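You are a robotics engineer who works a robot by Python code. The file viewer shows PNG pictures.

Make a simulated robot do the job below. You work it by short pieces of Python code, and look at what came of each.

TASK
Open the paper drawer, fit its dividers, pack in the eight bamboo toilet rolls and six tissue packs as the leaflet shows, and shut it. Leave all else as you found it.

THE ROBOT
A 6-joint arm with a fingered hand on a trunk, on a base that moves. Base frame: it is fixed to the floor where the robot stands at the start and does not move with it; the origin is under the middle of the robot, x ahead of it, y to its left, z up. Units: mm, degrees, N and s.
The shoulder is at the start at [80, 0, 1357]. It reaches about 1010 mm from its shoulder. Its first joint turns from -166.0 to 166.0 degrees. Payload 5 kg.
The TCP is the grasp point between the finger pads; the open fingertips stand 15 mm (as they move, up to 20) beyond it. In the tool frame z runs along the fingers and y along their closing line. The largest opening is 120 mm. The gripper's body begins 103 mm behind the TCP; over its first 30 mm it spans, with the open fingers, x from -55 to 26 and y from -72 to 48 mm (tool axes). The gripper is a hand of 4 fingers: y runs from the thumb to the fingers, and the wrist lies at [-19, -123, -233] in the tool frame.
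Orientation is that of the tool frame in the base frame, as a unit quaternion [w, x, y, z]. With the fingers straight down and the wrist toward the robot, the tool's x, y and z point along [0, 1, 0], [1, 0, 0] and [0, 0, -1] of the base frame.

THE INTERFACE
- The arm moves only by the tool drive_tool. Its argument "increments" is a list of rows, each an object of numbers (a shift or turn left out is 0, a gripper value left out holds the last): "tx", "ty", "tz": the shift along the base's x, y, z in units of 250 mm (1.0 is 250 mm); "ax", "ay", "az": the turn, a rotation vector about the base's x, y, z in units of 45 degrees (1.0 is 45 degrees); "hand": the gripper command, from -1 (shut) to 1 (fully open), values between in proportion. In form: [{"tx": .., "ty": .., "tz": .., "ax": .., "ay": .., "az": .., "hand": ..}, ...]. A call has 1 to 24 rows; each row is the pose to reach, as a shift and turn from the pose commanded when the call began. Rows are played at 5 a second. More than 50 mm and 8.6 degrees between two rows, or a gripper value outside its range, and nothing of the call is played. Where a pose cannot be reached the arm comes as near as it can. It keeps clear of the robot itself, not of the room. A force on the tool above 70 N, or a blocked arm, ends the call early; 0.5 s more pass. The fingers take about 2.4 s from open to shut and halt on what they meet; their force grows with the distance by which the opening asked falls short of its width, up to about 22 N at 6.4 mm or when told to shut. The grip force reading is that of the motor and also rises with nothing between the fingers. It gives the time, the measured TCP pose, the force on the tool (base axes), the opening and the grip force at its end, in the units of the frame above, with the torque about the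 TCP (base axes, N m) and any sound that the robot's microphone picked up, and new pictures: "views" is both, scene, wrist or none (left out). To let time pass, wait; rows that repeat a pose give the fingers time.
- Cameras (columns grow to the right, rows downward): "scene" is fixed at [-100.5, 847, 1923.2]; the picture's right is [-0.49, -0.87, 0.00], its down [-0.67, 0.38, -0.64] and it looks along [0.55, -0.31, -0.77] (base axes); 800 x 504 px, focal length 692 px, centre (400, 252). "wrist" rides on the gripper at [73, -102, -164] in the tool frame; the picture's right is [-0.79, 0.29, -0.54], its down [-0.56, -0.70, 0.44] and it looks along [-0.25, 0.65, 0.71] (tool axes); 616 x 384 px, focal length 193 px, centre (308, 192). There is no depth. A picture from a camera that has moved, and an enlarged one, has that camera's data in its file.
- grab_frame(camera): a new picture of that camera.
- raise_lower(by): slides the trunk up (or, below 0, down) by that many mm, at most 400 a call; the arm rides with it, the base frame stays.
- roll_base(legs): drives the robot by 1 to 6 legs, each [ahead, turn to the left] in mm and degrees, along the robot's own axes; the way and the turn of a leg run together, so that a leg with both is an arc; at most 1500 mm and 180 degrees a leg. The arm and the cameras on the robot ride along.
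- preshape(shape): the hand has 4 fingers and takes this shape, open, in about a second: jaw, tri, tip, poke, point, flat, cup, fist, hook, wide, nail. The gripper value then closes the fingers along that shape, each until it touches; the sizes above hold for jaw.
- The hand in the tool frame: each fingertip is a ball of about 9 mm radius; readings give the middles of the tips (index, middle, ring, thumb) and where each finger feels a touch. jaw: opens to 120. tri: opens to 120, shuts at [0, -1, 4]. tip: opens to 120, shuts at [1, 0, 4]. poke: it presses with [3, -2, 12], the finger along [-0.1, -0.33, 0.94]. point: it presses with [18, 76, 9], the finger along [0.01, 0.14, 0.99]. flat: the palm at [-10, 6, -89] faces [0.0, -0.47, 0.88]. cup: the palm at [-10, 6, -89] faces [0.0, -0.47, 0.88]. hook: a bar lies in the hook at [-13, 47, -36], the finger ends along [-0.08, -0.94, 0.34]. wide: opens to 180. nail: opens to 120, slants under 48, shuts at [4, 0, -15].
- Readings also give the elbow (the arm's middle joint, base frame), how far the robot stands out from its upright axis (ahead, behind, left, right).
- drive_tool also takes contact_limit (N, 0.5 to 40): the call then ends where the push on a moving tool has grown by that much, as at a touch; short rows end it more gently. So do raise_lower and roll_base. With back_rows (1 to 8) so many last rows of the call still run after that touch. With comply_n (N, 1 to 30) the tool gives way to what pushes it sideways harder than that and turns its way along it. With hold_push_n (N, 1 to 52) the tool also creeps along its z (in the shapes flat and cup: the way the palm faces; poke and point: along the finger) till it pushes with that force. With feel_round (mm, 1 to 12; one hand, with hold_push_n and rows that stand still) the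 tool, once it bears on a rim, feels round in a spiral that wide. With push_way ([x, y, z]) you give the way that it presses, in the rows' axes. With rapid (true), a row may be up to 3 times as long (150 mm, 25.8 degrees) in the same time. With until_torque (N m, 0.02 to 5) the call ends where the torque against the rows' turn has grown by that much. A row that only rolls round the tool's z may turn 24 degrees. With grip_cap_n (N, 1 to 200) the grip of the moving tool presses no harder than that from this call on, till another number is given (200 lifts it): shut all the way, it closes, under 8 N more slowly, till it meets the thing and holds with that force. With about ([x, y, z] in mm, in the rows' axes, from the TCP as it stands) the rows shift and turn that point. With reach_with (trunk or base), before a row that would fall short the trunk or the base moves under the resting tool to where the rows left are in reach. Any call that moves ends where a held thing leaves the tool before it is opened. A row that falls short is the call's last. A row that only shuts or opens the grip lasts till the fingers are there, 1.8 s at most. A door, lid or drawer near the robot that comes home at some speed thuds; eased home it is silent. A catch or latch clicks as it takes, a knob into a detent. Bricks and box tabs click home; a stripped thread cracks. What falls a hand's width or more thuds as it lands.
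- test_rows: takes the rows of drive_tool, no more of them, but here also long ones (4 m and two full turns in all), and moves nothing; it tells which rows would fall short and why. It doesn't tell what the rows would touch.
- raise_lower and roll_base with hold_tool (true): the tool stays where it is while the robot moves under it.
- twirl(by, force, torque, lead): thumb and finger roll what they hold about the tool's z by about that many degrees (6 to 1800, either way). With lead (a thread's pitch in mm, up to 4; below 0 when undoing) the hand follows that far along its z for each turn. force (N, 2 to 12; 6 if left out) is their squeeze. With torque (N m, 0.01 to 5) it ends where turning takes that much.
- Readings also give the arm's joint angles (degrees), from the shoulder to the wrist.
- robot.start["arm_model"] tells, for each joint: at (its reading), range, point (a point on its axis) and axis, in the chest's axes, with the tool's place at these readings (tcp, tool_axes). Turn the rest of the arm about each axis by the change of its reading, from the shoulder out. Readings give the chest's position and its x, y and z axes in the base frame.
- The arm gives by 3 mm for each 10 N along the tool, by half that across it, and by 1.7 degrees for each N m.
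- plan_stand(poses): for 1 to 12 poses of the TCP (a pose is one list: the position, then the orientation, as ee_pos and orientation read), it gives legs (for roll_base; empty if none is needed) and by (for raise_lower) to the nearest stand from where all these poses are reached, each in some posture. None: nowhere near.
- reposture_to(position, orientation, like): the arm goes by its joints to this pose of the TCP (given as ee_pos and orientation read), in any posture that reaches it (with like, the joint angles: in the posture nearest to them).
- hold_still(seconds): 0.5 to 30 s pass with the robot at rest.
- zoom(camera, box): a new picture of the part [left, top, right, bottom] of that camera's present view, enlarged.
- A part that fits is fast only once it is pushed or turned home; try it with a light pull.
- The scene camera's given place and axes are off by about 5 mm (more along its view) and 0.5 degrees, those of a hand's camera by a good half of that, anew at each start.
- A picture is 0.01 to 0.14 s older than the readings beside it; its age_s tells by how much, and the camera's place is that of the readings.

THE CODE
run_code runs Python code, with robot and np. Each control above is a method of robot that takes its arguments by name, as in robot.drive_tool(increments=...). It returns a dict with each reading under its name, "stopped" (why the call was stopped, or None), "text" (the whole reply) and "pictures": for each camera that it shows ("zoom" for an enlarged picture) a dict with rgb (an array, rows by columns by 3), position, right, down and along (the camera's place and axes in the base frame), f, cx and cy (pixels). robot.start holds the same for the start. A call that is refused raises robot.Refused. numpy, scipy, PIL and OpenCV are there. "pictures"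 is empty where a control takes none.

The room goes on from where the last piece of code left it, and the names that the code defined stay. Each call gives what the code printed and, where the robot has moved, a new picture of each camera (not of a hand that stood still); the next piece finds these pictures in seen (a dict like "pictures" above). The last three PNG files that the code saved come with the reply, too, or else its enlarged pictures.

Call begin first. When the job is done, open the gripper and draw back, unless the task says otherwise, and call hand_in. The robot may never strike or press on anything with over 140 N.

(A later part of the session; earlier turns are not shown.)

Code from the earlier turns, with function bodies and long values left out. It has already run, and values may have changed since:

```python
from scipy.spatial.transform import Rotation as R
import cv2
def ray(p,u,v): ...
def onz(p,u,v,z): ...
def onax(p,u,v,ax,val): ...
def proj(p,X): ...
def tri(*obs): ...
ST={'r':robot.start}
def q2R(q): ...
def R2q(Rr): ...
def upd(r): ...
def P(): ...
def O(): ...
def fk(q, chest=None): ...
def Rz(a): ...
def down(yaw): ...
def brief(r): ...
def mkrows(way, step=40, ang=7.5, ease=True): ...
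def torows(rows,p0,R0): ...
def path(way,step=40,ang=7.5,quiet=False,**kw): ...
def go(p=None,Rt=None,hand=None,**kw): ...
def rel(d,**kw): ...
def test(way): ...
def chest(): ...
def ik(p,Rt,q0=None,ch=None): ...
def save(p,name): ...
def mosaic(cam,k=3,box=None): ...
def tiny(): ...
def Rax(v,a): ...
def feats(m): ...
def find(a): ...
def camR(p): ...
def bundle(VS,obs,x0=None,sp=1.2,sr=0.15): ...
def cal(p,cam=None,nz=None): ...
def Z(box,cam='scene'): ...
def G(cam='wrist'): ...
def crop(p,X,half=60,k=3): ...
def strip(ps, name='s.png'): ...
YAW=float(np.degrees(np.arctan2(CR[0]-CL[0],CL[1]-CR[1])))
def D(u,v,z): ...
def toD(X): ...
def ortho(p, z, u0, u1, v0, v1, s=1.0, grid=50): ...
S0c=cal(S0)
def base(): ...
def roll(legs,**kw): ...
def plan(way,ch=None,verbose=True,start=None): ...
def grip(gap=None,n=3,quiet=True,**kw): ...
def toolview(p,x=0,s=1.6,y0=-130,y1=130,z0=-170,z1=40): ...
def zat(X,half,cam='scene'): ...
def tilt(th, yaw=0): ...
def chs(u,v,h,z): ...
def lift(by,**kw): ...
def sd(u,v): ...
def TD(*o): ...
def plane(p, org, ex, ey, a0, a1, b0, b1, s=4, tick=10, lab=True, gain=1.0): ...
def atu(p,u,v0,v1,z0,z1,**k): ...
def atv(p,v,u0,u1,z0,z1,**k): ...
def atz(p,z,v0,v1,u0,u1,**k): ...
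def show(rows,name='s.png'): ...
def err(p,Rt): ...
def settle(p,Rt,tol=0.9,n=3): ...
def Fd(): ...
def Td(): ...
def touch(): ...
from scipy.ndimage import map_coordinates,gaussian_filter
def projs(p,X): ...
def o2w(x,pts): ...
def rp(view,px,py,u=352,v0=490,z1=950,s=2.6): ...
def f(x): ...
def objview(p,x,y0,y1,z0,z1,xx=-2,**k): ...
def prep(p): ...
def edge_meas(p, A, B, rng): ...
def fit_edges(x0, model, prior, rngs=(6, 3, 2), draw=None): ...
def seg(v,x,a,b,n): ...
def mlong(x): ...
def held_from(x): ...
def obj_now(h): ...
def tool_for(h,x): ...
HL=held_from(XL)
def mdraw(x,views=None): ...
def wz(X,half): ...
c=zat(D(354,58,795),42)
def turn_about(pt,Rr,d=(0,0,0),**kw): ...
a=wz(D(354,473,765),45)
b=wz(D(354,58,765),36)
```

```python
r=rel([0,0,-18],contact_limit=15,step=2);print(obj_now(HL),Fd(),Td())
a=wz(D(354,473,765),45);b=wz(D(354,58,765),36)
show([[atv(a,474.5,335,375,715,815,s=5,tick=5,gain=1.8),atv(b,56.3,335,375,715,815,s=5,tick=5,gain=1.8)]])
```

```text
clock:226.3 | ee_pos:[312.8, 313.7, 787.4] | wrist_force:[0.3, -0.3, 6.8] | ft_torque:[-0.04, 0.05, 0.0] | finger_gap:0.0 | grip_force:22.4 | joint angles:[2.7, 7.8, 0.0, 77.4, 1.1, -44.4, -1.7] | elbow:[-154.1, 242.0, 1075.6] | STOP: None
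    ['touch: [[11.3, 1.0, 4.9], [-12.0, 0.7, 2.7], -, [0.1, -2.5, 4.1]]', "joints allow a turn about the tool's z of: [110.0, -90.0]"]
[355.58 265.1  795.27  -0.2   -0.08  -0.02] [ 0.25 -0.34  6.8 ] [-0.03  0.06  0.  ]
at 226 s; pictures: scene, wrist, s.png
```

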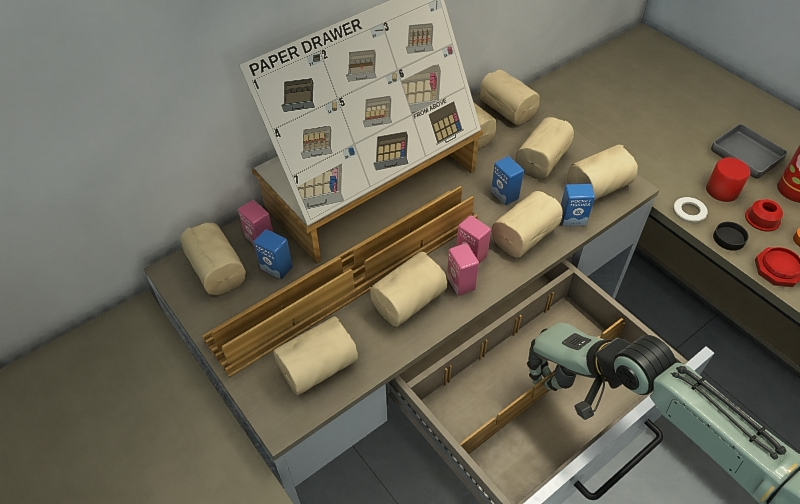

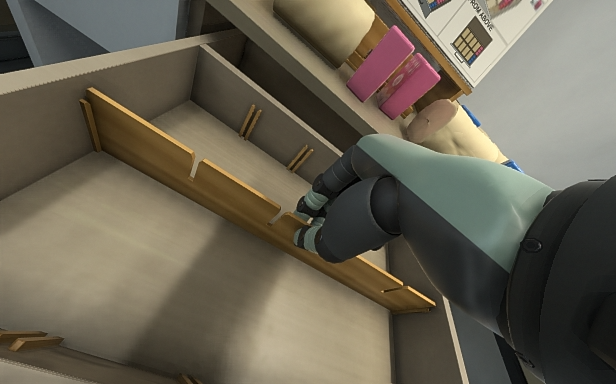

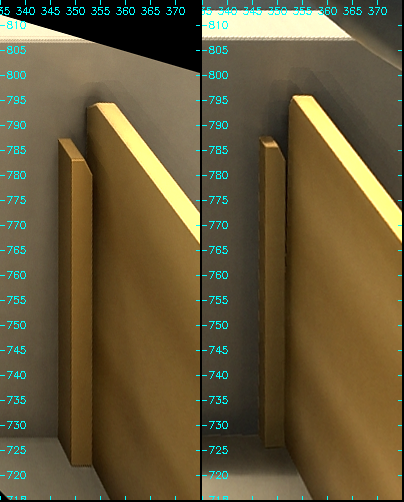

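```python
r=rel([0,0,-2.5],contact_limit=12,step=1.5);print(obj_now(HL),Fd(),Td())
rel([0,0,4],quiet=True);print(Fd())
grip(16,n=4)
rel([0,0,60],step=20,quiet=True)
go(D(400,300,980),tilt(90),quiet=True)
w=cal(mosaic('wrist',3,[0,130,400,384]));sc=cal(mosaic('scene',4,[400,240,730,490]))
show([[atu(p,352.3,490,40,715,815,s=2.6,gain=1.4)] for p in (sc,w)])
```

```text
clock:226.9 | ee_pos:[313.1, 313.7, 787.2] | wrist_force:[-1.2, 0.5, 10.2] | ft_torque:[0.01, 0.06, -0.02] | finger_gap:0.0 | grip_force:22.6 | joint angles:[2.7, 7.8, 0.0, 77.3, 1.2, -44.1, -1.8] | elbow:[-154.1, 242.0, 1075.6] | STOP: None
    ['touch: [[10.3, 0.7, 4.0], [-11.4, 0.3, 3.0], -, [0.1, -2.8, 3.7]]', "joints allow a turn about the tool's z of: [110.0, -90.0]"]
[355.87 265.07 795.07  -0.29  -0.16  -0.02] [-1.11  0.67 10.2 ] [ 0.02  0.06 -0.02]
[ 0.11 -1.33  5.6 ]
at 233 s; pictures: scene, wrist, s.png
```

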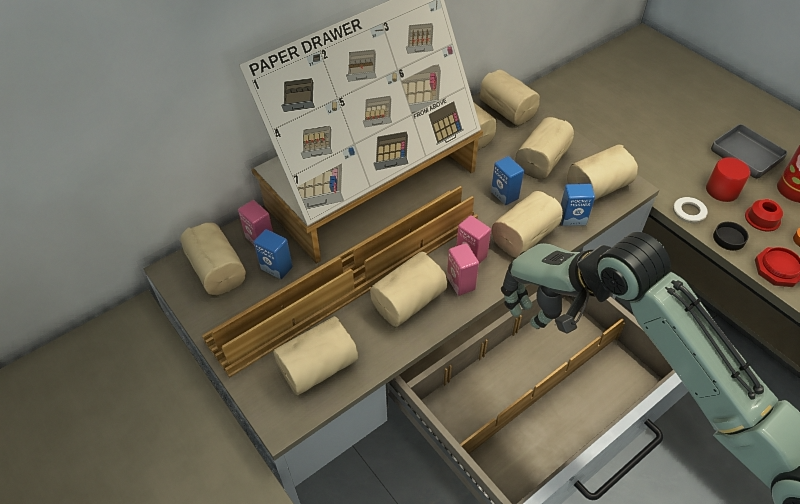

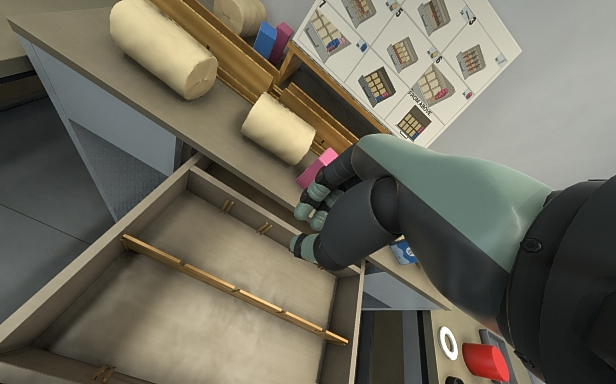

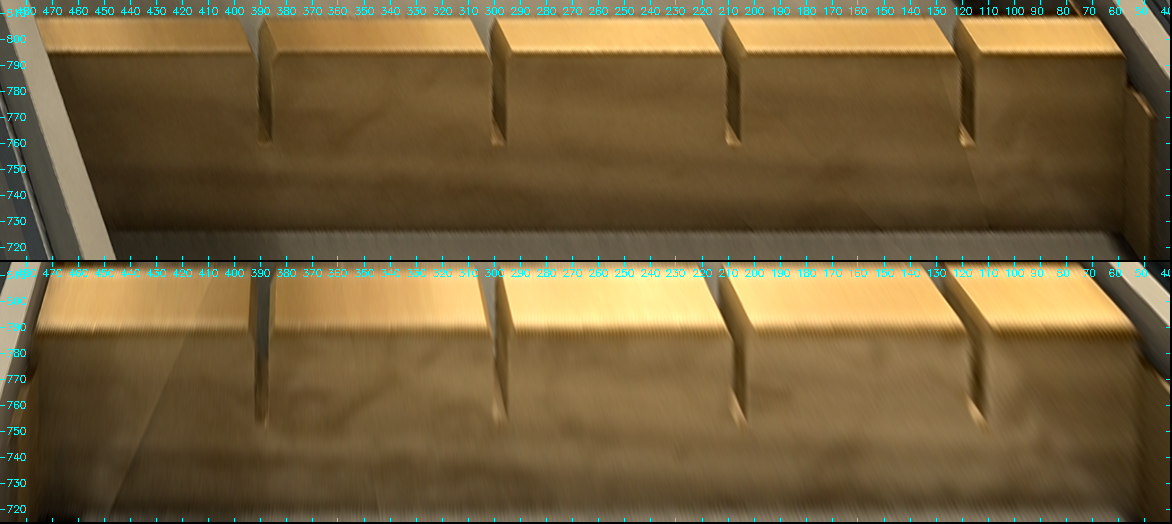

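```python
go(D(420,330,1050),tilt(90),quiet=True)
roll([[245,0]])
ch=chest()
for v in (388,118):
    for z in (790,1000):
        q,e,pts=ik(D(354,v,z),tilt(90,90),[0,10,0,90,30,-80,-60]);print(v,z,q,round(e,1),toD(pts[3]))
def rackview():
    w=cal(mosaic('wrist',3,[100,130,500,380]));show([[atz(w,936,760,140,660,740,s=1.9,tick=20)]]);return w
way=[(D(717.5,585,1020),tilt(90),None),(D(717.5,585,960),tilt(90),None)]
if plan(way):
    path(way,quiet=True);grip(13);settle(D(717.5,585,960),tilt(90));w=rackview()
```

```text
clock:235.4 | ee_pos:[610.8, 424.2, 1051.2] | wrist_force:[-0.2, 1.4, 0.3] | ft_torque:[-0.01, -0.03, -0.01] | finger_gap:17.2 | grip_force:0.0 | joint angles:[-4.5, 25.4, 0.0, 98.9, -3.0, -87.7, 3.7] | elbow:[201.8, 316.7, 1124.1] | STOP: None
base [-44.87 263.58   0.2 ]
388 790 [  0.83  -5.4    0.    94.45  37.   -89.56 -90.84] 0.0 [  34.18  267.52 1066.83]
388 1000 [   0.44   -1.23    0.    125.14   42.17 -115.    -67.96] 11.2 [  63.87  267.51 1067.97]
118 790 [  39.17    8.4     0.     78.65   29.83 -109.64 -124.21] 0.0 [ 110.19  206.34 1078.8 ]
118 1000 [  36.07    1.74    0.    112.36   38.25 -115.   -103.94] 113.1 [  75.43  237.79 1070.09]
maxerr 0.0 min [-28.  27.   0.  56. -18. -86.   8.] max [-10.  41.   0.  95.  -6. -64.  31.] elbow zmin 1132
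at [717.37 585.67 960.6 ] rot err [ 0.   0.  -0.2]
at 241 s; pictures: scene, wrist, s.png
```

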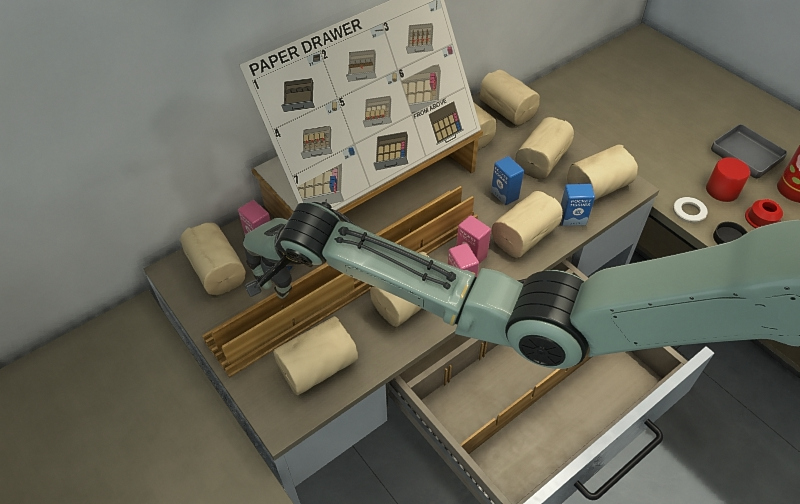

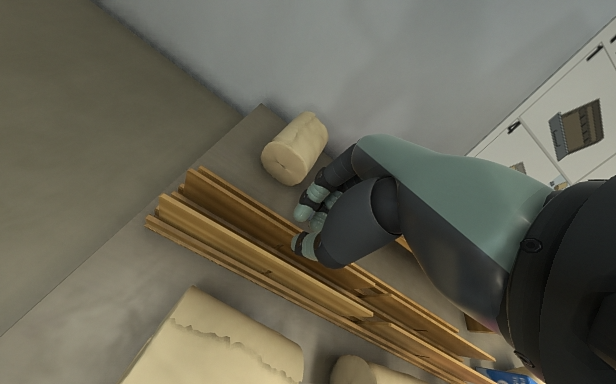

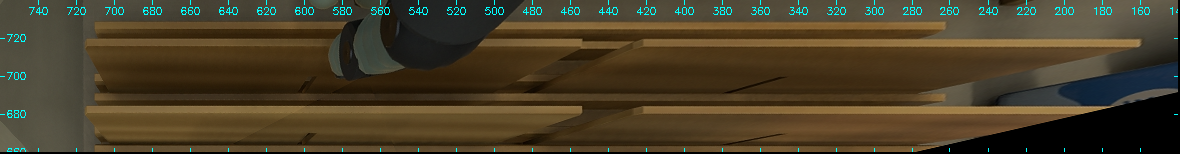

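```python
def pick_div():
    rel(D(0,0,929-P()[2]),contact_limit=3,step=10,quiet=True);print(toD(P()))
    r=grip(None,n=4);print(Fd(),Td(),touch())
    r=path([(P()+[0,0,25],None,None)],contact_limit=5,step=8,quiet=True)
    if not r['stopped']: r=path([(P()+D(-3,0,50),None,None),(P()+D(-30,0,110),None,None)],step=15,quiet=True);print(toD(P()),touch())
rel(D(0,-1,0),quiet=True);pick_div()
for bu in (-45,-150,-220):
  for zc in (1476,1555):
    for yw in (90,-90):
        out=[]
        for v,z in ((388,790),(388,960),(118,790),(118,960)):
            q,e,pts=ik(D(354,v,z),tilt(90,yw),[0,10,0,90,30*np.sign(yw),-80,-60*np.sign(yw)],chs(bu,264,0,zc));out.append((round(e),q[[1,3,5]].round()))
        print(bu,zc,yw,*out)
```

```text
[715.29 585.27 928.5 ]
[ 0.19 -0.74  0.1 ] [ 0.   -0.05  0.05] ['touch: [[11.2, 1.8, 3.3], [-11.0, 1.6, 5.0], -, [-0.1, -2.2, 2.9]]']
[ 686.24  584.3  1062.6 ] ['touch: [[10.5, 3.4, 4.6], [-11.3, 2.4, 5.5], -, [-0.1, -2.2, 3.5]]']
-45 1476 90 (0, array([ -6.,  95., -89.])) (0, array([  -3.,  121., -112.])) (0, array([   8.,   79., -110.])) (88, array([   2.,  107., -115.]))
-45 1476 -90 (0, array([   2.,   87., -111.])) (87, array([  -6.,  116., -115.])) (0, array([-11., 100., -86.])) (0, array([  -8.,  126., -110.]))
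-45 1555 90 (0, array([ -3.,  78., -78.])) (0, array([  -5.,  110., -101.])) (0, array([ 12.,  60., -96.])) (38, array([   5.,   95., -115.]))
-45 1555 -90 (0, array([  5.,  70., -99.])) (42, array([  -2.,  103., -115.])) (0, array([ -8.,  83., -76.])) (0, array([-11., 115., -99.]))
-150 1476 90 (0, array([ 10.,  77., -87.])) (0, array([  11.,  103., -110.])) (0, array([  22.,   59., -101.])) (51, array([  19.,   87., -115.]))
-150 1476 -90 (0, array([  14.,   71., -104.])) (59, array([  11.,   98., -115.])) (0, array([  4.,  84., -87.])) (0, array([   6.,  110., -109.]))
-150 1555 90 (0, array([ 14.,  58., -75.])) (0, array([   9.,   93., -100.])) (0, array([ 31.,  29., -83.])) (0, array([  20.,   78., -115.]))
-150 1555 -90 (0, array([ 19.,  49., -90.])) (10, array([  13.,   87., -115.])) (0, array([  7.,  66., -75.])) (0, array([  4., 100., -99.]))
-220 1476 90 (0, array([ 21.,  61., -83.])) (0, array([  21.,   90., -106.])) (0, array([ 36.,  35., -90.])) (16, array([  31.,   72., -115.]))
-220 1476 -90 (0, array([ 25.,  54., -97.])) (33, array([  22.,   84., -115.])) (0, array([ 15.,  70., -84.])) (0, array([  16.,   98., -107.]))
-220 1555 90 (0, array([ 29.,  32., -68.])) (0, array([ 19.,  79., -96.])) (28, array([ 42.,  12., -72.])) (0, array([  30.,   61., -107.]))
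-220 1555 -90 (3, array([ 40.,  12., -74.])) (0, array([  23.,   74., -111.])) (0, array([ 20.,  49., -71.])) (0, array([ 14.,  87., -97.]))
at 248 s; pictures: scene, wrist
```

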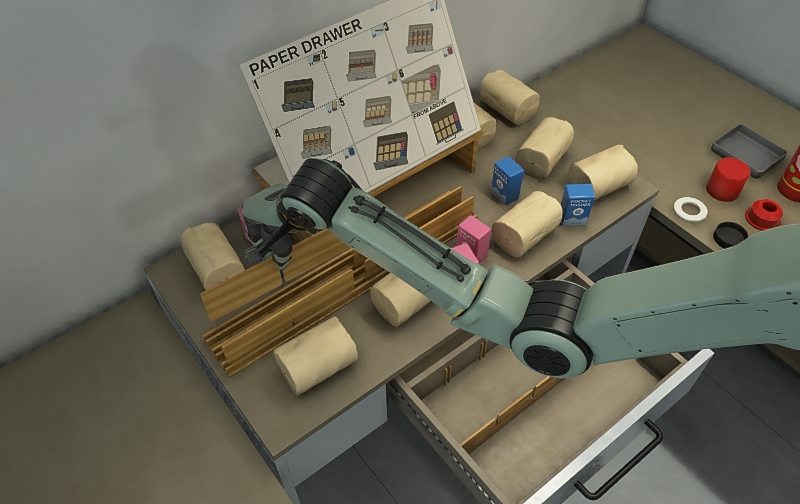

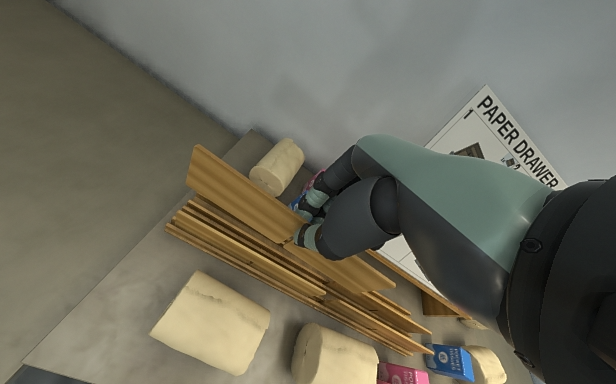

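```python
def to_drawer(v):
    go(D(560,400,1062),tilt(90),step=30,quiet=True)
    dz=1553-ST['r']['chest position'][2]
    if abs(dz)>8: upd(robot.raise_lower(by=float(dz),hold_tool=True))
    upd(robot.roll_base(legs=[[float(-150-base()[0]),0]]))
    way=[(D(354,330,1000),tilt(90,20),None),(D(354,330,925),tilt(90,45),None),(D(354,v,925),tilt(90,90),None)]
    if plan(way): path(way,step=25,ang=6,quiet=True);upd(robot.hold_still(seconds=0.5))
    print(base(),toD(P()))
B90=Rz(90)
def o2s(x,pts): return Rz(YAW).apply((R.from_rotvec(np.radians(x[3:6]))*B90).apply(pts)+x[:3])
def sseg(v,x,a,b,n):
    a=np.array(a,float);b=np.array(b,float);t=np.linspace(0,1,n)[:,None];A=a+(b-a)*t
    return (v,o2s(x,A),o2s(x,A+(b-a)/np.linalg.norm(b-a)))
def mshort(x):
    H,L,T=x[6],x[7]/2,2.0;o=[]
    for v,ranges in ((sc,[(125,40),(-60,-125)]),(w,[(125,30),(-80,-125)])):
        for a,b in ranges:
            n=int(abs(a-b)/4)+2;o+=[sseg(v,x,[-T,a,0],[-T,b,0],n),sseg(v,x,[T,a,0],[T,b,0],n)]
    o+=[sseg(sc,x,[T,125,-H],[T,10,-H],30),sseg(sc,x,[T,-10,-H],[T,-125,-H],30),sseg(w,x,[-T,125,-H],[-T,10,-H],30),sseg(w,x,[-T,-10,-H],[-T,-125,-H],30)]
    o+=[sseg(w,x,[-T,L,-6],[-T,L,-H+6],25),sseg(w,x,[-T,-L,-6],[-T,-L,-H+6],25),sseg(sc,x,[-T,L,-6],[-T,L,-H+6],25),sseg(sc,x,[T,-L,-6],[T,-L,-H+6],25)]
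    return o
def gradimg(p,sig):
    g=p['rgb'].astype(np.float32);g=cv2.GaussianBlur(g,(0,0),sig)
    return np.sqrt(np.sqrt((cv2.Sobel(g,-1,1,0)**2+cv2.Sobel(g,-1,0,1)**2).sum(2)))
from scipy.optimize import differential_evolution
def coarse(x0,model,span):
    gs={id(v):gradimg(v,2.5) for v in (w,sc)}
    def f(d):
        x=x0.copy();x[:6]+=d;s=0
        for v,A,B in model(x):
            uv=projs(v,A)-.5;s+=map_coordinates(gs[id(v)],[uv[:,1],uv[:,0]],order=1).sum()
        return -s
    r=differential_evolution(f,[(-a,a) for a in span],seed=1,maxiter=40,popsize=12,tol=1e-3,polish=False);x=x0.copy();x[:6]+=r.x;return x
def sview(p,x,side,**k):
    Rm=R.from_rotvec(np.radians(x[3:6]))*B90
    im=plane(p,x[:3]+Rm.apply([2*side,0,0]),Rm.apply([0,1,0]),Rm.apply([0,0,1]),145,-145,-80,15,s=2,gain=1.4,tick=20)
    for y in (x[7]/2,-x[7]/2):
        for z in (0,-x[6]): cv2.drawMarker(im,(int((145-y)*2),int((15-z)*2)),(255,0,0),0,9)
    return im
def sheld(x):
    Ro=Rz(YAW)*R.from_rotvec(np.radians(x[3:6]));return (O().inv().apply(D(*x[:3])-P()),O().inv()*Ro)
def measure_short(x0=None,LS=262.5):
    global w,sc
    w=cal(mosaic('wrist',4,[150,130,455,320]))
    u,v=proj(S0c,P()-[0,0,30]);sc=cal(mosaic('scene',4,[max(0,u-99),min(v-124,504-250),u+98,min(v+124,504)]))
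    if x0 is None: x0=coarse(np.r_[toD(P())+[0,0,7.5],0,0,0,70,LS],mshort,[3,2.5,3,7,5,3])
    x,rr=fit_edges(x0,mshort,[9,9,9,9,9,9,.2,1.0],rngs=(6,4,3))
    print('fit',x,[round(float(np.median(r)),1) if len(r) else None for r in rr])
    show([[sview(sc,x,1),sview(w,x,-1)]]);return x
to_drawer(388)
xs=measure_short()
```

```text
maxerr 0.0 min [-11.  -8.   0.  89.  -3. -96. -86.] max [  7.   8.   0. 120.  37. -75.   4.] elbow zmin 1143
[-151.32  260.81    0.7 ] [353.7  387.38 926.2 ]
fit [353.64 388.87 935.47  -2.77   0.39  -1.67  69.57 262.67] [0.5, -0.3, -0.0, -0.3, 0.0, -0.2, 0.3, -0.2, 0.0, 0.0, 0.0, -0.2, 0.1, -0.2, None, -0.3]
at 259 s; pictures: scene, wrist, s.png
```

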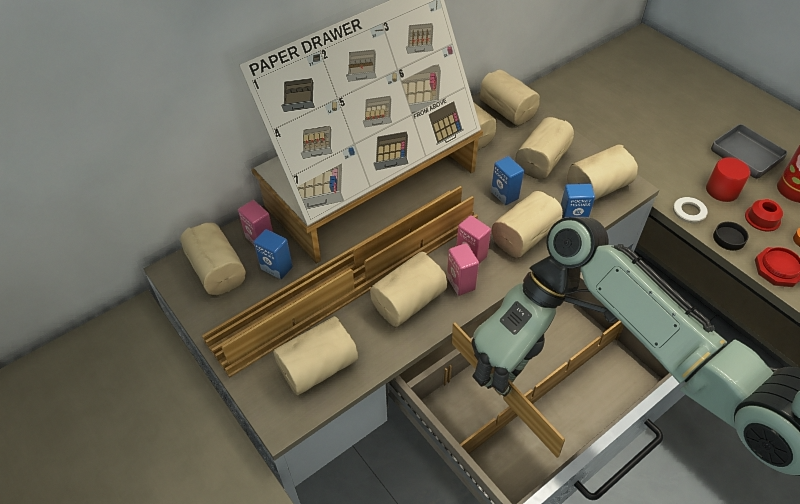

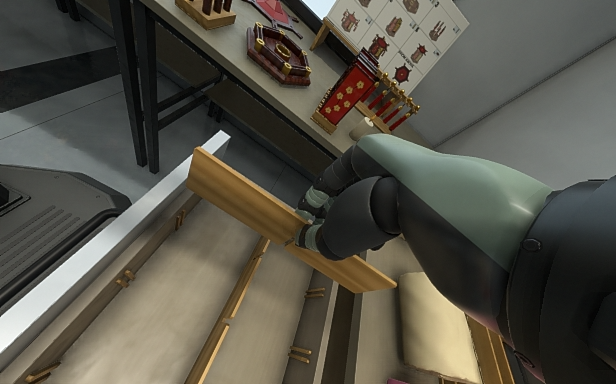

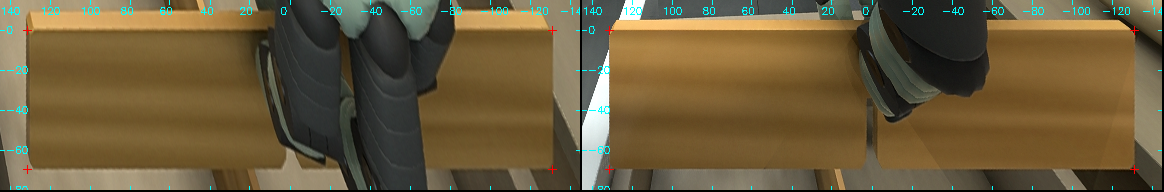

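```python
UC=354.5;VS_={0:387.9,1:298.0,2:208.1,3:118.2}
def align(xs,v,ztop,tol=0.6):
    h=sheld(xs);go(*tool_for(h,[UC,v,ztop,0,0,0]),step=10,ang=1.5,quiet=True);upd(robot.hold_still(seconds=0.5))
    return measure_short(np.r_[obj_now(h),70,262.6])
xs=align(xs,VS_[0],884)
```

```text
fit [354.55 387.48 881.47   0.07  -0.68   0.27  69.96 263.4 ] [-0.9, 0.9, -0.8, -0.2, 0.7, 0.7, 1.3, -0.9, None, -1.7, 0.0, -0.7, None, -0.7, 0.1, -0.2]
at 261 s; pictures: scene, wrist, s.png
```

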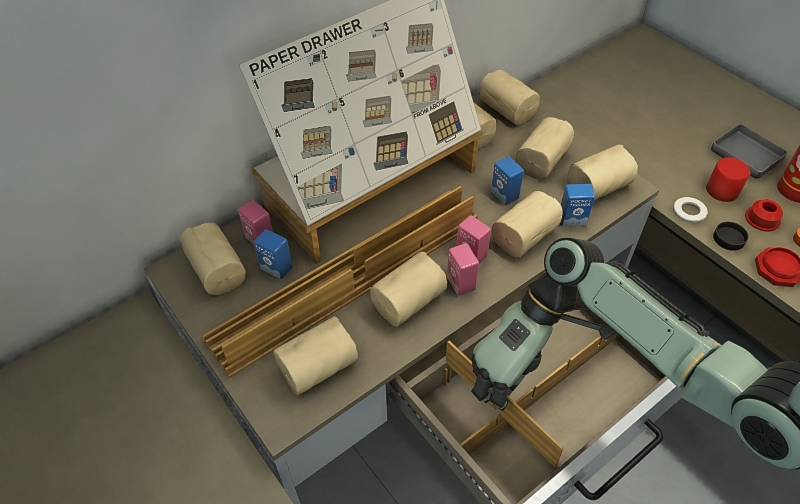

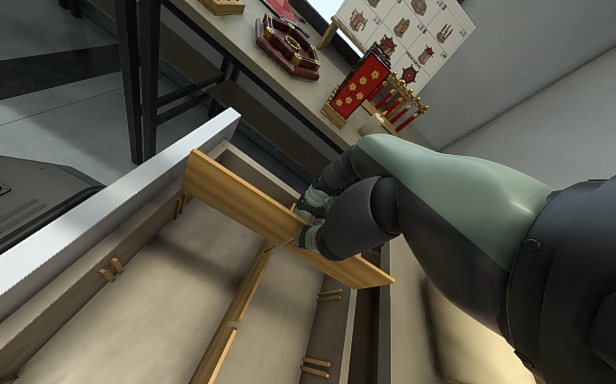

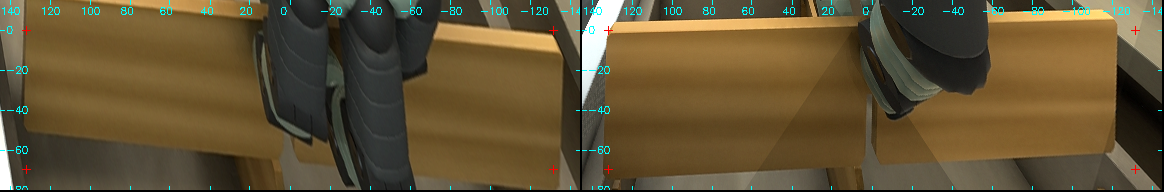

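```python
print(ST['r']['fingertips'],touch(),Fd())
xs=measure_short()
upd(robot.hold_still(seconds=2));print(ST['r']['fingertips'],touch(),Fd())
xs=measure_short()
```

```text
[[13.0, 7.3, 3.5], [-14.0, 7.7, 4.8], [-33.0, -4.5, -78.1], [-1.6, -10.0, 4.0]] ['touch: [[11.2, 1.6, 3.3], [-14.9, 1.7, 4.5], -, [-2.8, -3.8, 4.3]]'] [-0.41 -0.04 -0.5 ]
fit [355.52 387.18 884.    -0.03   0.81   2.54  69.42 261.57] [0.5, -0.3, -0.3, -0.5, 0.0, 0.0, 0.0, -0.2, 0.0, -0.2, 0.0, -0.2, -0.1, -0.5, -1.7, -0.5]
[[9.8, 8.7, 4.0], [-14.6, 7.6, 5.1], [-33.0, -4.5, -78.1], [-1.7, -8.8, 4.1]] ['touch: [[10.2, 1.9, 3.9], [-13.9, 0.4, 5.1], -, [-1.5, -2.7, 3.9]]'] [0.17 0.48 0.9 ]
fit [355.46 387.43 884.09   0.01  -0.26   0.74  69.39 261.47] [0.5, -0.2, -0.2, -0.5, 0.0, 0.0, -0.0, -0.3, 0.0, -0.2, 0.0, -0.3, -0.3, -0.5, -1.5, -0.6]
at 263 s; pictures: scene, wrist, s.png
```

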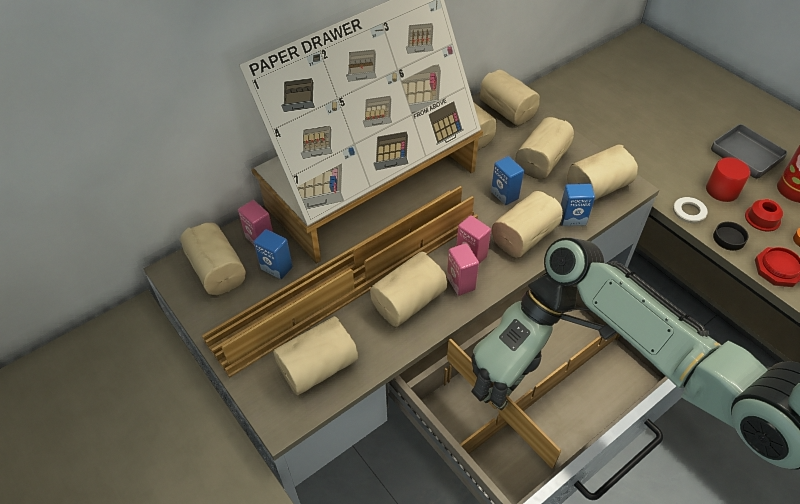

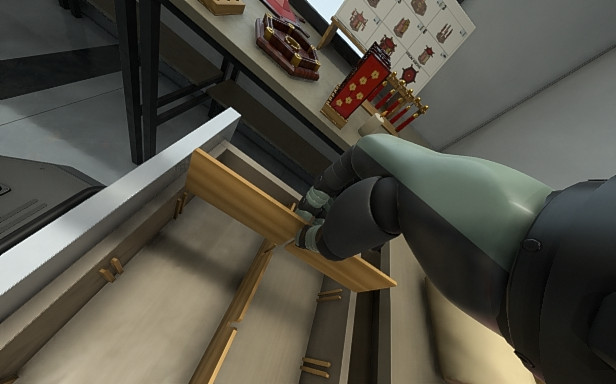

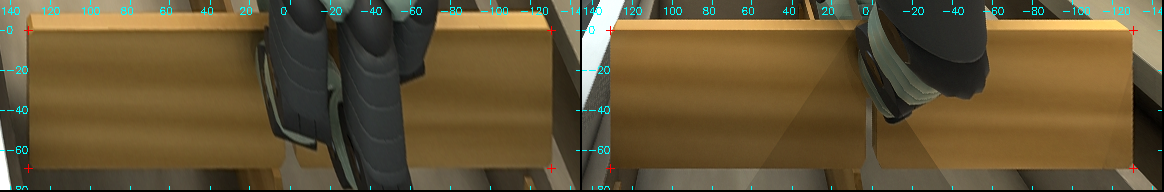

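```python
def watch(n,dt=0.5):
    global w
    ref=None
    for i in range(n):
        r=upd(robot.hold_still(seconds=dt))
        z=Z([350,250,420,300],'wrist');im=z['rgb'].astype(float)
        m=(im[...,0]>im[...,2]*1.9)&(im[...,0]>90);ys,xs_=np.nonzero(m);k=np.argsort(xs_)[-150:]
        print(r['clock'],np.round([xs_[k].mean(),ys[k].mean()],1),r['grip_force'],r['finger_gap'],np.array(r['fingertips'])[[0,1,3]].ravel())
    tiny()
watch(10)
```

```text
263.7 [398.1 259.1] 21.5 0.0 [  9.8   8.7   4.  -14.6   7.6   5.1  -1.7  -8.8   4.1]
264.2 [396.8 260.1] 22.0 0.0 [  9.8   8.7   4.  -14.6   7.6   5.1  -1.7  -8.8   4.1]
264.7 [395.7 260.6] 22.1 0.0 [  9.8   8.7   4.  -14.6   7.6   5.1  -1.7  -8.8   4.1]
265.2 [452.2 225.5] 22.2 0.0 [  9.8   8.7   4.  -14.6   7.6   5.1  -1.7  -8.8   4.1]
265.7 [420.5 245.1] 21.9 0.0 [  9.8   8.7   4.  -14.6   7.6   5.1  -1.7  -8.8   4.1]
266.2 [396.8 259.6] 21.8 0.0 [  9.8   8.7   4.  -14.6   7.6   5.1  -1.7  -8.8   4.1]
266.7 [442.9 231.2] 21.8 0.0 [  9.8   8.7   4.  -14.6   7.6   5.1  -1.7  -8.8   4.1]
267.2 [395.5 260.7] 22.2 0.0 [  9.8   8.7   4.  -14.6   7.6   5.1  -1.7  -8.8   4.1]
267.8 [395.5 260.7] 22.2 0.0 [  9.8   8.7   4.  -14.6   7.6   5.1  -1.7  -8.8   4.1]
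268.3 [420.6 245. ] 22.4 0.0 [  9.8   8.7   4.  -14.6   7.6   5.1  -1.7  -8.8   4.1]
at 268 s; pictures: scene, wrist, t.png
```

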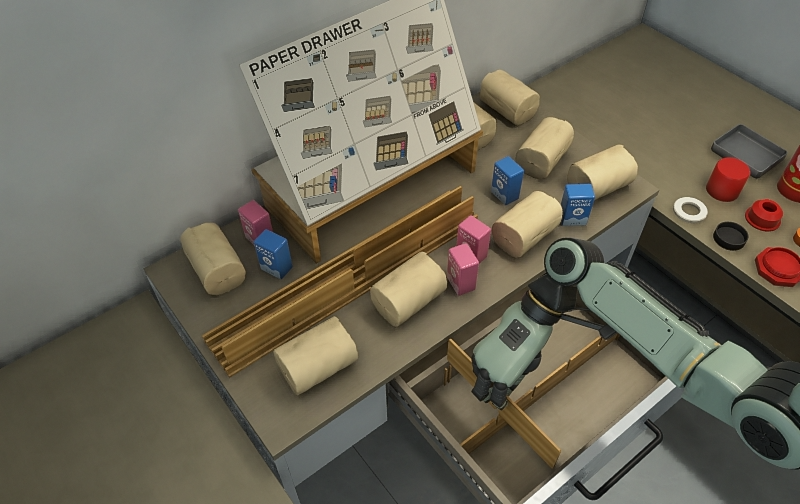

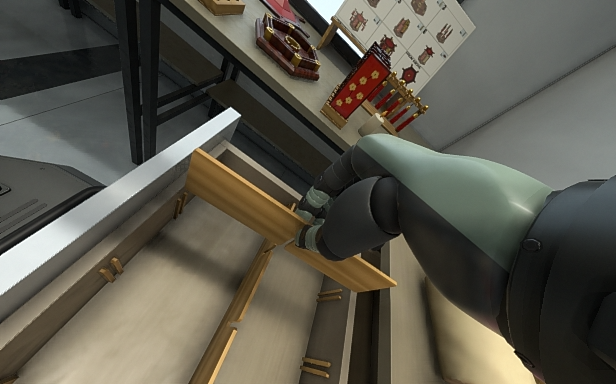

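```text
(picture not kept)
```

```python
xs=measure_short(xs)
def nudge(xs,v,dz=0,**kw):
    Rr=Rz(YAW)*R.from_rotvec(np.radians(xs[3:6])).inv()*Rz(-YAW)
    return turn_about(D(*xs[:3]),Rr,D(UC-xs[0],v-xs[1],dz),**kw)
nudge(xs,VS_[0],quiet=True)
r=rel([0,0,868-xs[2]],contact_limit=2.5,step=3);upd(robot.hold_still(seconds=0.5))
xs=measure_short()
def ends(v,z0=760,z1=830):
    a=wz(D(223,v,790),32);b=wz(D(487,v,790),32);c=zat(D(487,v,790),42)
    show([[atu(a,223.2,v-20,v+20,z0,z1,s=6,tick=5,gain=1.8),atu(b,486,v-20,v+20,z0,z1,s=6,tick=5,gain=1.8),atu(c,486,v-20,v+20,z0,z1,s=6,tick=5,gain=1.8)]],'e.png')
ends(VS_[0])
```

```text
fit [355.47 387.42 884.08   0.    -0.26   0.74  69.39 261.48] [0.5, -0.3, -0.3, -0.5, 0.0, 0.0, -0.0, -0.3, -0.0, -0.3, 0.0, -0.3, -0.3, -0.5, -1.5, -0.7]
clock:270.3 | ee_pos:[292.8, 435.7, 858.2] | wrist_force:[0.9, 0.3, -0.6] | ft_torque:[-0.02, 0.01, 0.01] | finger_gap:0.0 | grip_force:22.0 | joint angles:[2.3, 10.2, 0.0, 74.0, 40.0, -87.3, -96.0] | elbow:[0.5, 269.2, 1159.2] | STOP: None
    ['touch: [[10.0, 1.2, 4.2], [-15.2, 0.5, 5.8], -, [-2.1, -2.6, 4.0]]', "joints allow a turn about the tool's z of: [240.0, -90.0]"]
fit [355.11 388.09 867.59   0.21   0.09   0.16  69.7  262.6 ] [0.2, -0.3, 0.3, 0.0, 0.0, 0.0, 0.2, -0.0, -0.0, 0.1, 0.0, -0.0, -0.1, 0.3, -2.2, 0.2]
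at 271 s; pictures: scene, wrist, s.png, e.png
```

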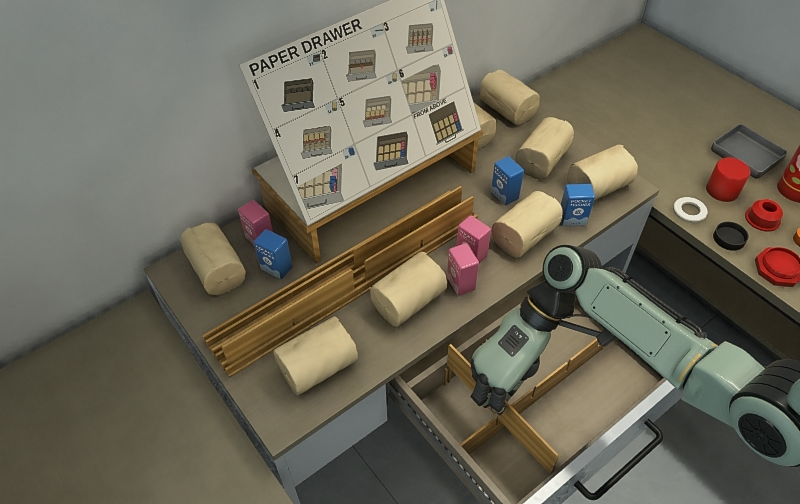

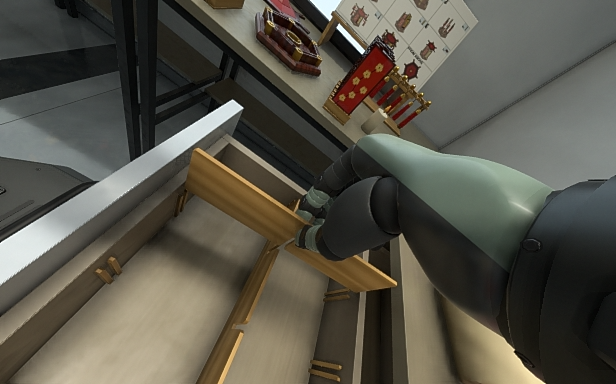

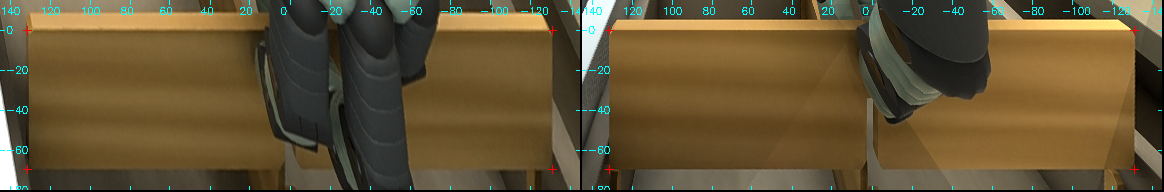

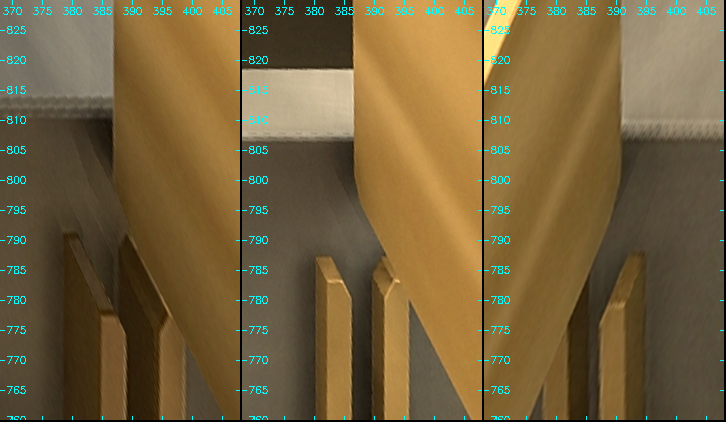

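```python
rel(D(-0.4,-0.6,0),quiet=True)
h=sheld(xs)
r=rel([0,0,823-xs[2]],contact_limit=4,step=3);print(obj_now(h),Fd(),Td())
ends(VS_[0],735,805)
```

```text
clock:274.5 | ee_pos:[294.5, 434.5, 812.5] | wrist_force:[-0.4, -0.7, -0.1] | ft_torque:[0.03, 0.01, -0.02] | finger_gap:0.0 | grip_force:21.9 | joint angles:[2.4, 12.3, 0.0, 63.3, 40.6, -80.8, -101.7] | elbow:[18.7, 268.0, 1159.8] | STOP: None
    ['touch: [[10.9, 1.8, 4.7], [-14.2, 0.8, 5.3], -, [-1.7, -2.9, 3.6]]', "joints allow a turn about the tool's z of: [240.0, -80.0]"]
[356.61 386.65 821.69   0.21   0.09   0.16] [-0.5  -0.63 -0.1 ] [ 0.03  0.01 -0.02]
at 275 s; pictures: scene, wrist, e.png
```

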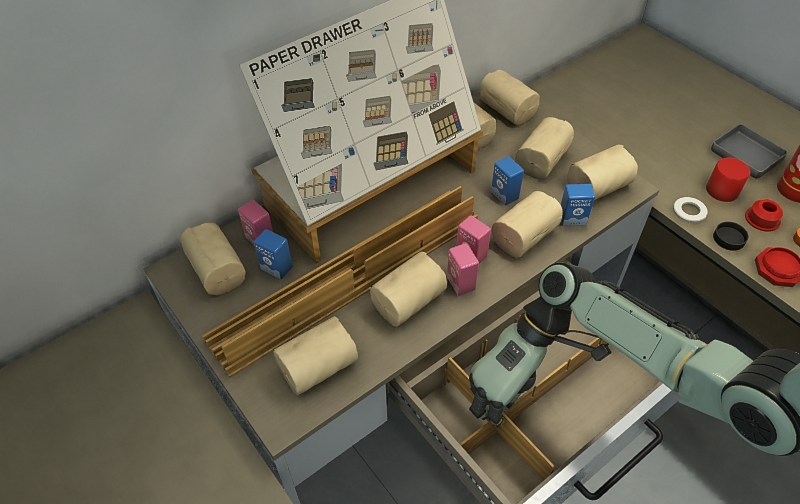

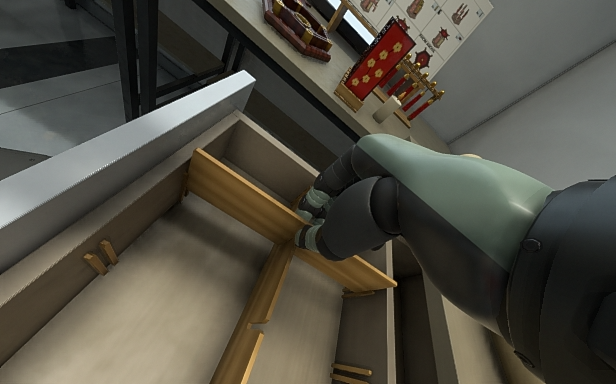

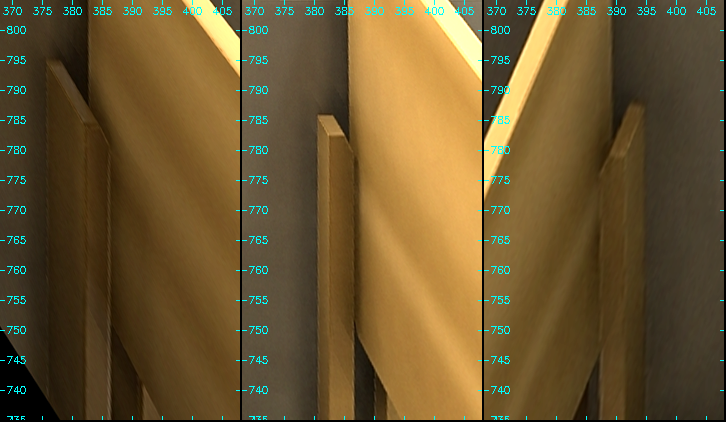

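```python
grip(14,n=4,quiet=False)
rel([0,0,35],step=15,quiet=True)
def side(v):
    w=cal(mosaic('wrist',4,[150,130,455,350]))
    show([[atv(w,v-2,210,500,715,830,s=3,gain=1.5)]],'e.png')
side(VS_[0])
```

```text
clock:276.3 | ee_pos:[294.1, 434.4, 812.7] | wrist_force:[0.3, -0.1, 0.1] | ft_torque:[-0.02, 0.0, -0.02] | finger_gap:13.2 | grip_force:0.0 | joint angles:[2.4, 12.2, 0.0, 63.4, 40.6, -80.8, -101.7] | elbow:[15.6, 267.5, 1160.9] | STOP: None
    ['mean force: [-0.09, 0.26, -0.37]', "joints allow a turn about the tool's z of: [240.0, -80.0]"]
at 277 s; pictures: scene, wrist, e.png
```

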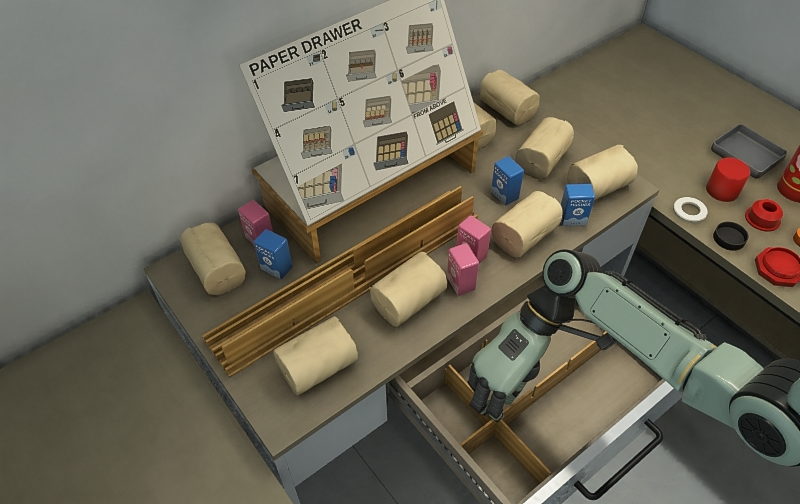

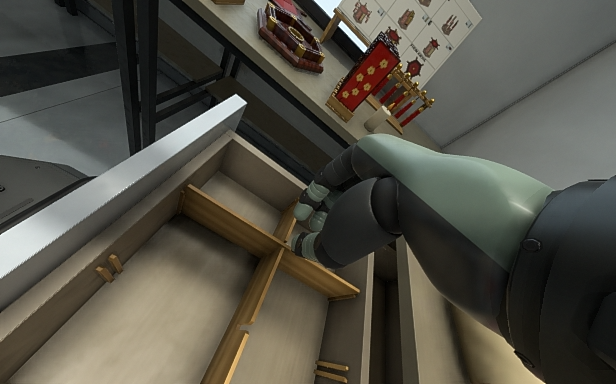

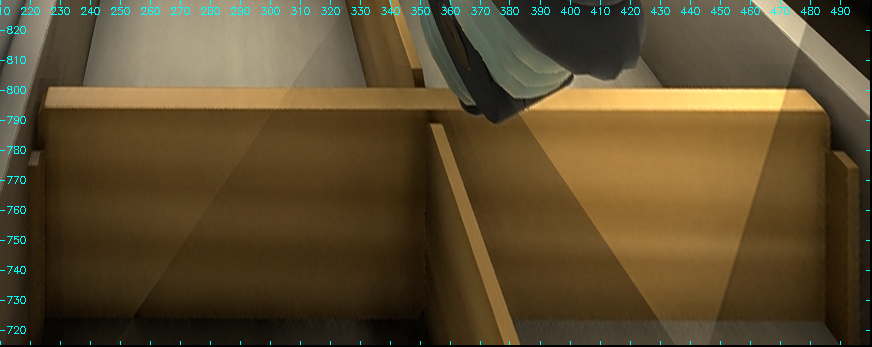

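```python
def to_rack(u,v,bu=-10):
    c=toD(P())
    way=[(D(c[0],c[1],915),None,None),(D(354,330,925),tilt(90,45),None),(D(380,330,1050),tilt(90,0),None)]
    assert plan(way); path(way,quiet=True)
    upd(robot.roll_base(legs=[[float(bu-base()[0]),0]]))
    way=[(D(u-10,v,1030),tilt(90),None),(D(u,v,962),tilt(90),None)]
    assert plan(way); grip(12);path(way,step=30,quiet=True);settle(D(u,v,960),tilt(90));print(base(),Fd())
    return rackview()
w=to_rack(717.5,295)
```

```text
maxerr 0.0 min [ -7.  -6.   0.  79.  -5. -95. -93.] max [  7.   9.   0. 124.  40. -75.   7.] elbow zmin 1142
maxerr 0.0 min [ -5.   3.   0.  78.  -3. -82.   1.] max [ -1.  20.   0. 116.  -1. -62.   5.] elbow zmin 1146
at [719.09 294.79 959.7 ] rot err [0.01 0.16 0.21]
[ -8.4  268.21   0.4 ] [ 0.29 -0.75  0.3 ]
at 287 s; pictures: scene, wrist, s.png
```

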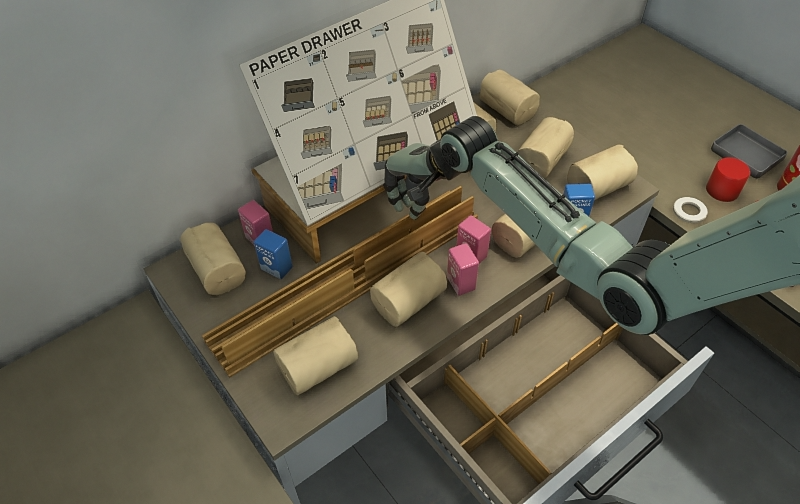

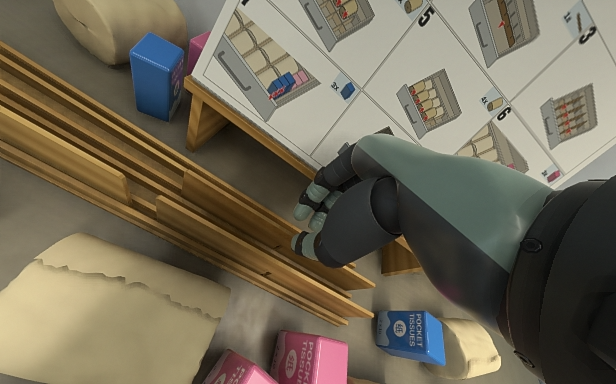

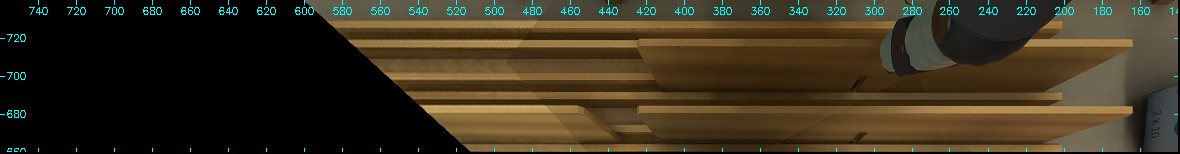

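```python
rel(D(-1.3,0,0),quiet=True);pick_div()
def place_above(v):
    to_drawer(v);upd(robot.hold_still(seconds=2))
    xs=measure_short()
    nudge(xs,v,884-xs[2],step=10,ang=1.5,quiet=True);upd(robot.hold_still(seconds=2))
    return measure_short()
xs=place_above(VS_[1])
```

```text
[715.74 294.68 929.2 ]
[ 0.46 -0.98  0.5 ] [-0.01 -0.01  0.05] ['touch: [[10.7, 1.5, 3.9], [-9.2, 1.8, 5.0], -, [0.3, -2.7, 2.5]]']
[ 684.9  295.3 1063.7] ['touch: [[12.0, 1.4, 4.6], [-11.5, 2.8, 4.3], -, [-0.2, -2.0, 4.6]]']
maxerr 0.0 min [  -9.   -8.    0.   87.    0. -102.  -95.] max [ 12.  10.   0. 120.  37. -75.  -1.] elbow zmin 1142
[-149.48  267.11    0.3 ] [352.45 296.79 925.6 ]
fit [351.66 299.22 934.15  -3.28   0.36   3.32  69.69 263.15] [0.2, -0.3, 0.2, -0.0, 0.0, -0.2, 0.3, 0.0, -0.0, -0.0, -0.0, -0.0, -0.1, 0.0, None, 0.0]
fit [355.32 299.76 885.71   0.06   0.08  -1.12  69.44 262.18] [0.2, -0.3, 0.3, 0.0, 0.0, 0.0, 0.3, 0.0, 0.0, 0.0, -0.0, 0.0, -0.3, 0.2, -1.5, 0.2]
at 308 s; pictures: scene, wrist, s.png
```

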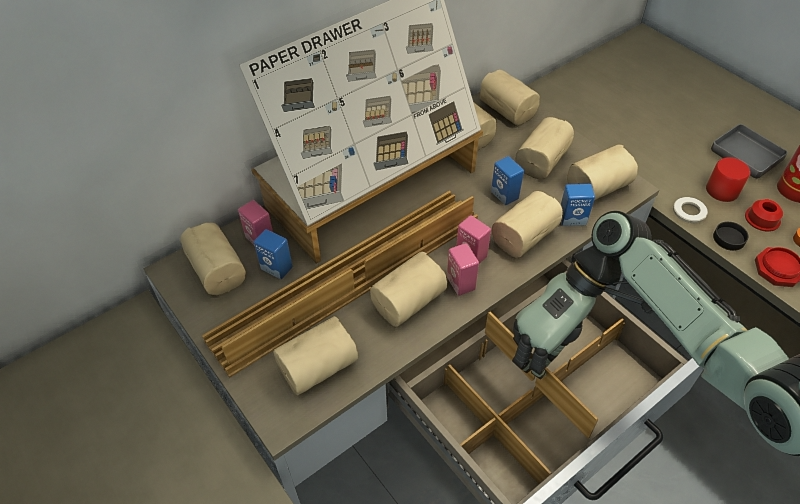

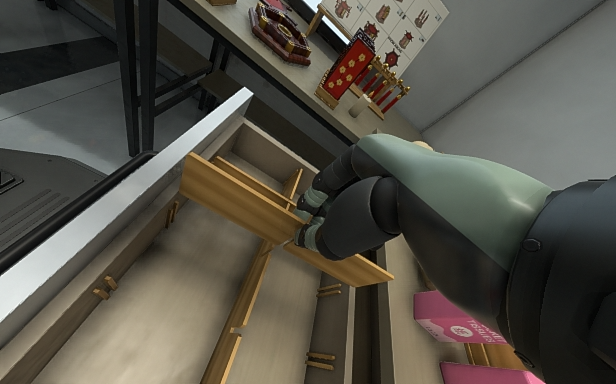

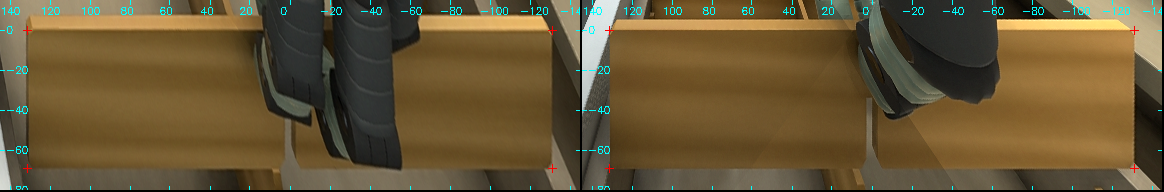

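```python
VS_={0:387.5,1:297.6,2:207.7,3:117.8}
def to_walls(xs,v):
    nudge(xs,v,quiet=True)
    r=rel([0,0,869-xs[2]],contact_limit=2.5,step=3,quiet=True);upd(robot.hold_still(seconds=1))
    xs=measure_short()
    for i in range(2):
        if abs(xs[1]-v)+abs(xs[3])*1.2+abs(xs[5])*2.3<1.3 and abs(xs[0]-UC)<1.2: break
        nudge(xs,v,quiet=True);upd(robot.hold_still(seconds=1));xs=measure_short()
    ends(v);return xs
xs=to_walls(xs,VS_[1])
```

```text
fit [353.84 297.19 868.72   0.24   0.08  -0.32  69.15 261.41] [0.3, -0.2, -0.2, -0.4, 0.0, -0.0, 0.0, -0.2, -0.0, -0.3, -0.0, -0.3, -0.2, -0.5, -1.5, -0.5]
fit [354.43 296.66 866.49  -0.     0.1   -2.74  69.3  261.71] [0.3, -0.2, -0.2, -0.5, 0.0, 0.0, 0.0, -0.2, -0.0, -0.2, 0.0, -0.2, -0.0, -0.4, -2.2, -0.9]
fit [355.01 296.77 867.49   0.64  -0.03  -0.72  69.51 262.82] [0.2, -0.3, 0.3, 0.0, -0.0, -0.0, 0.2, -0.0, -0.0, -0.0, 0.0, -0.0, 0.1, 0.3, -2.8, 0.0]
at 315 s; pictures: scene, wrist, s.png, e.png
```

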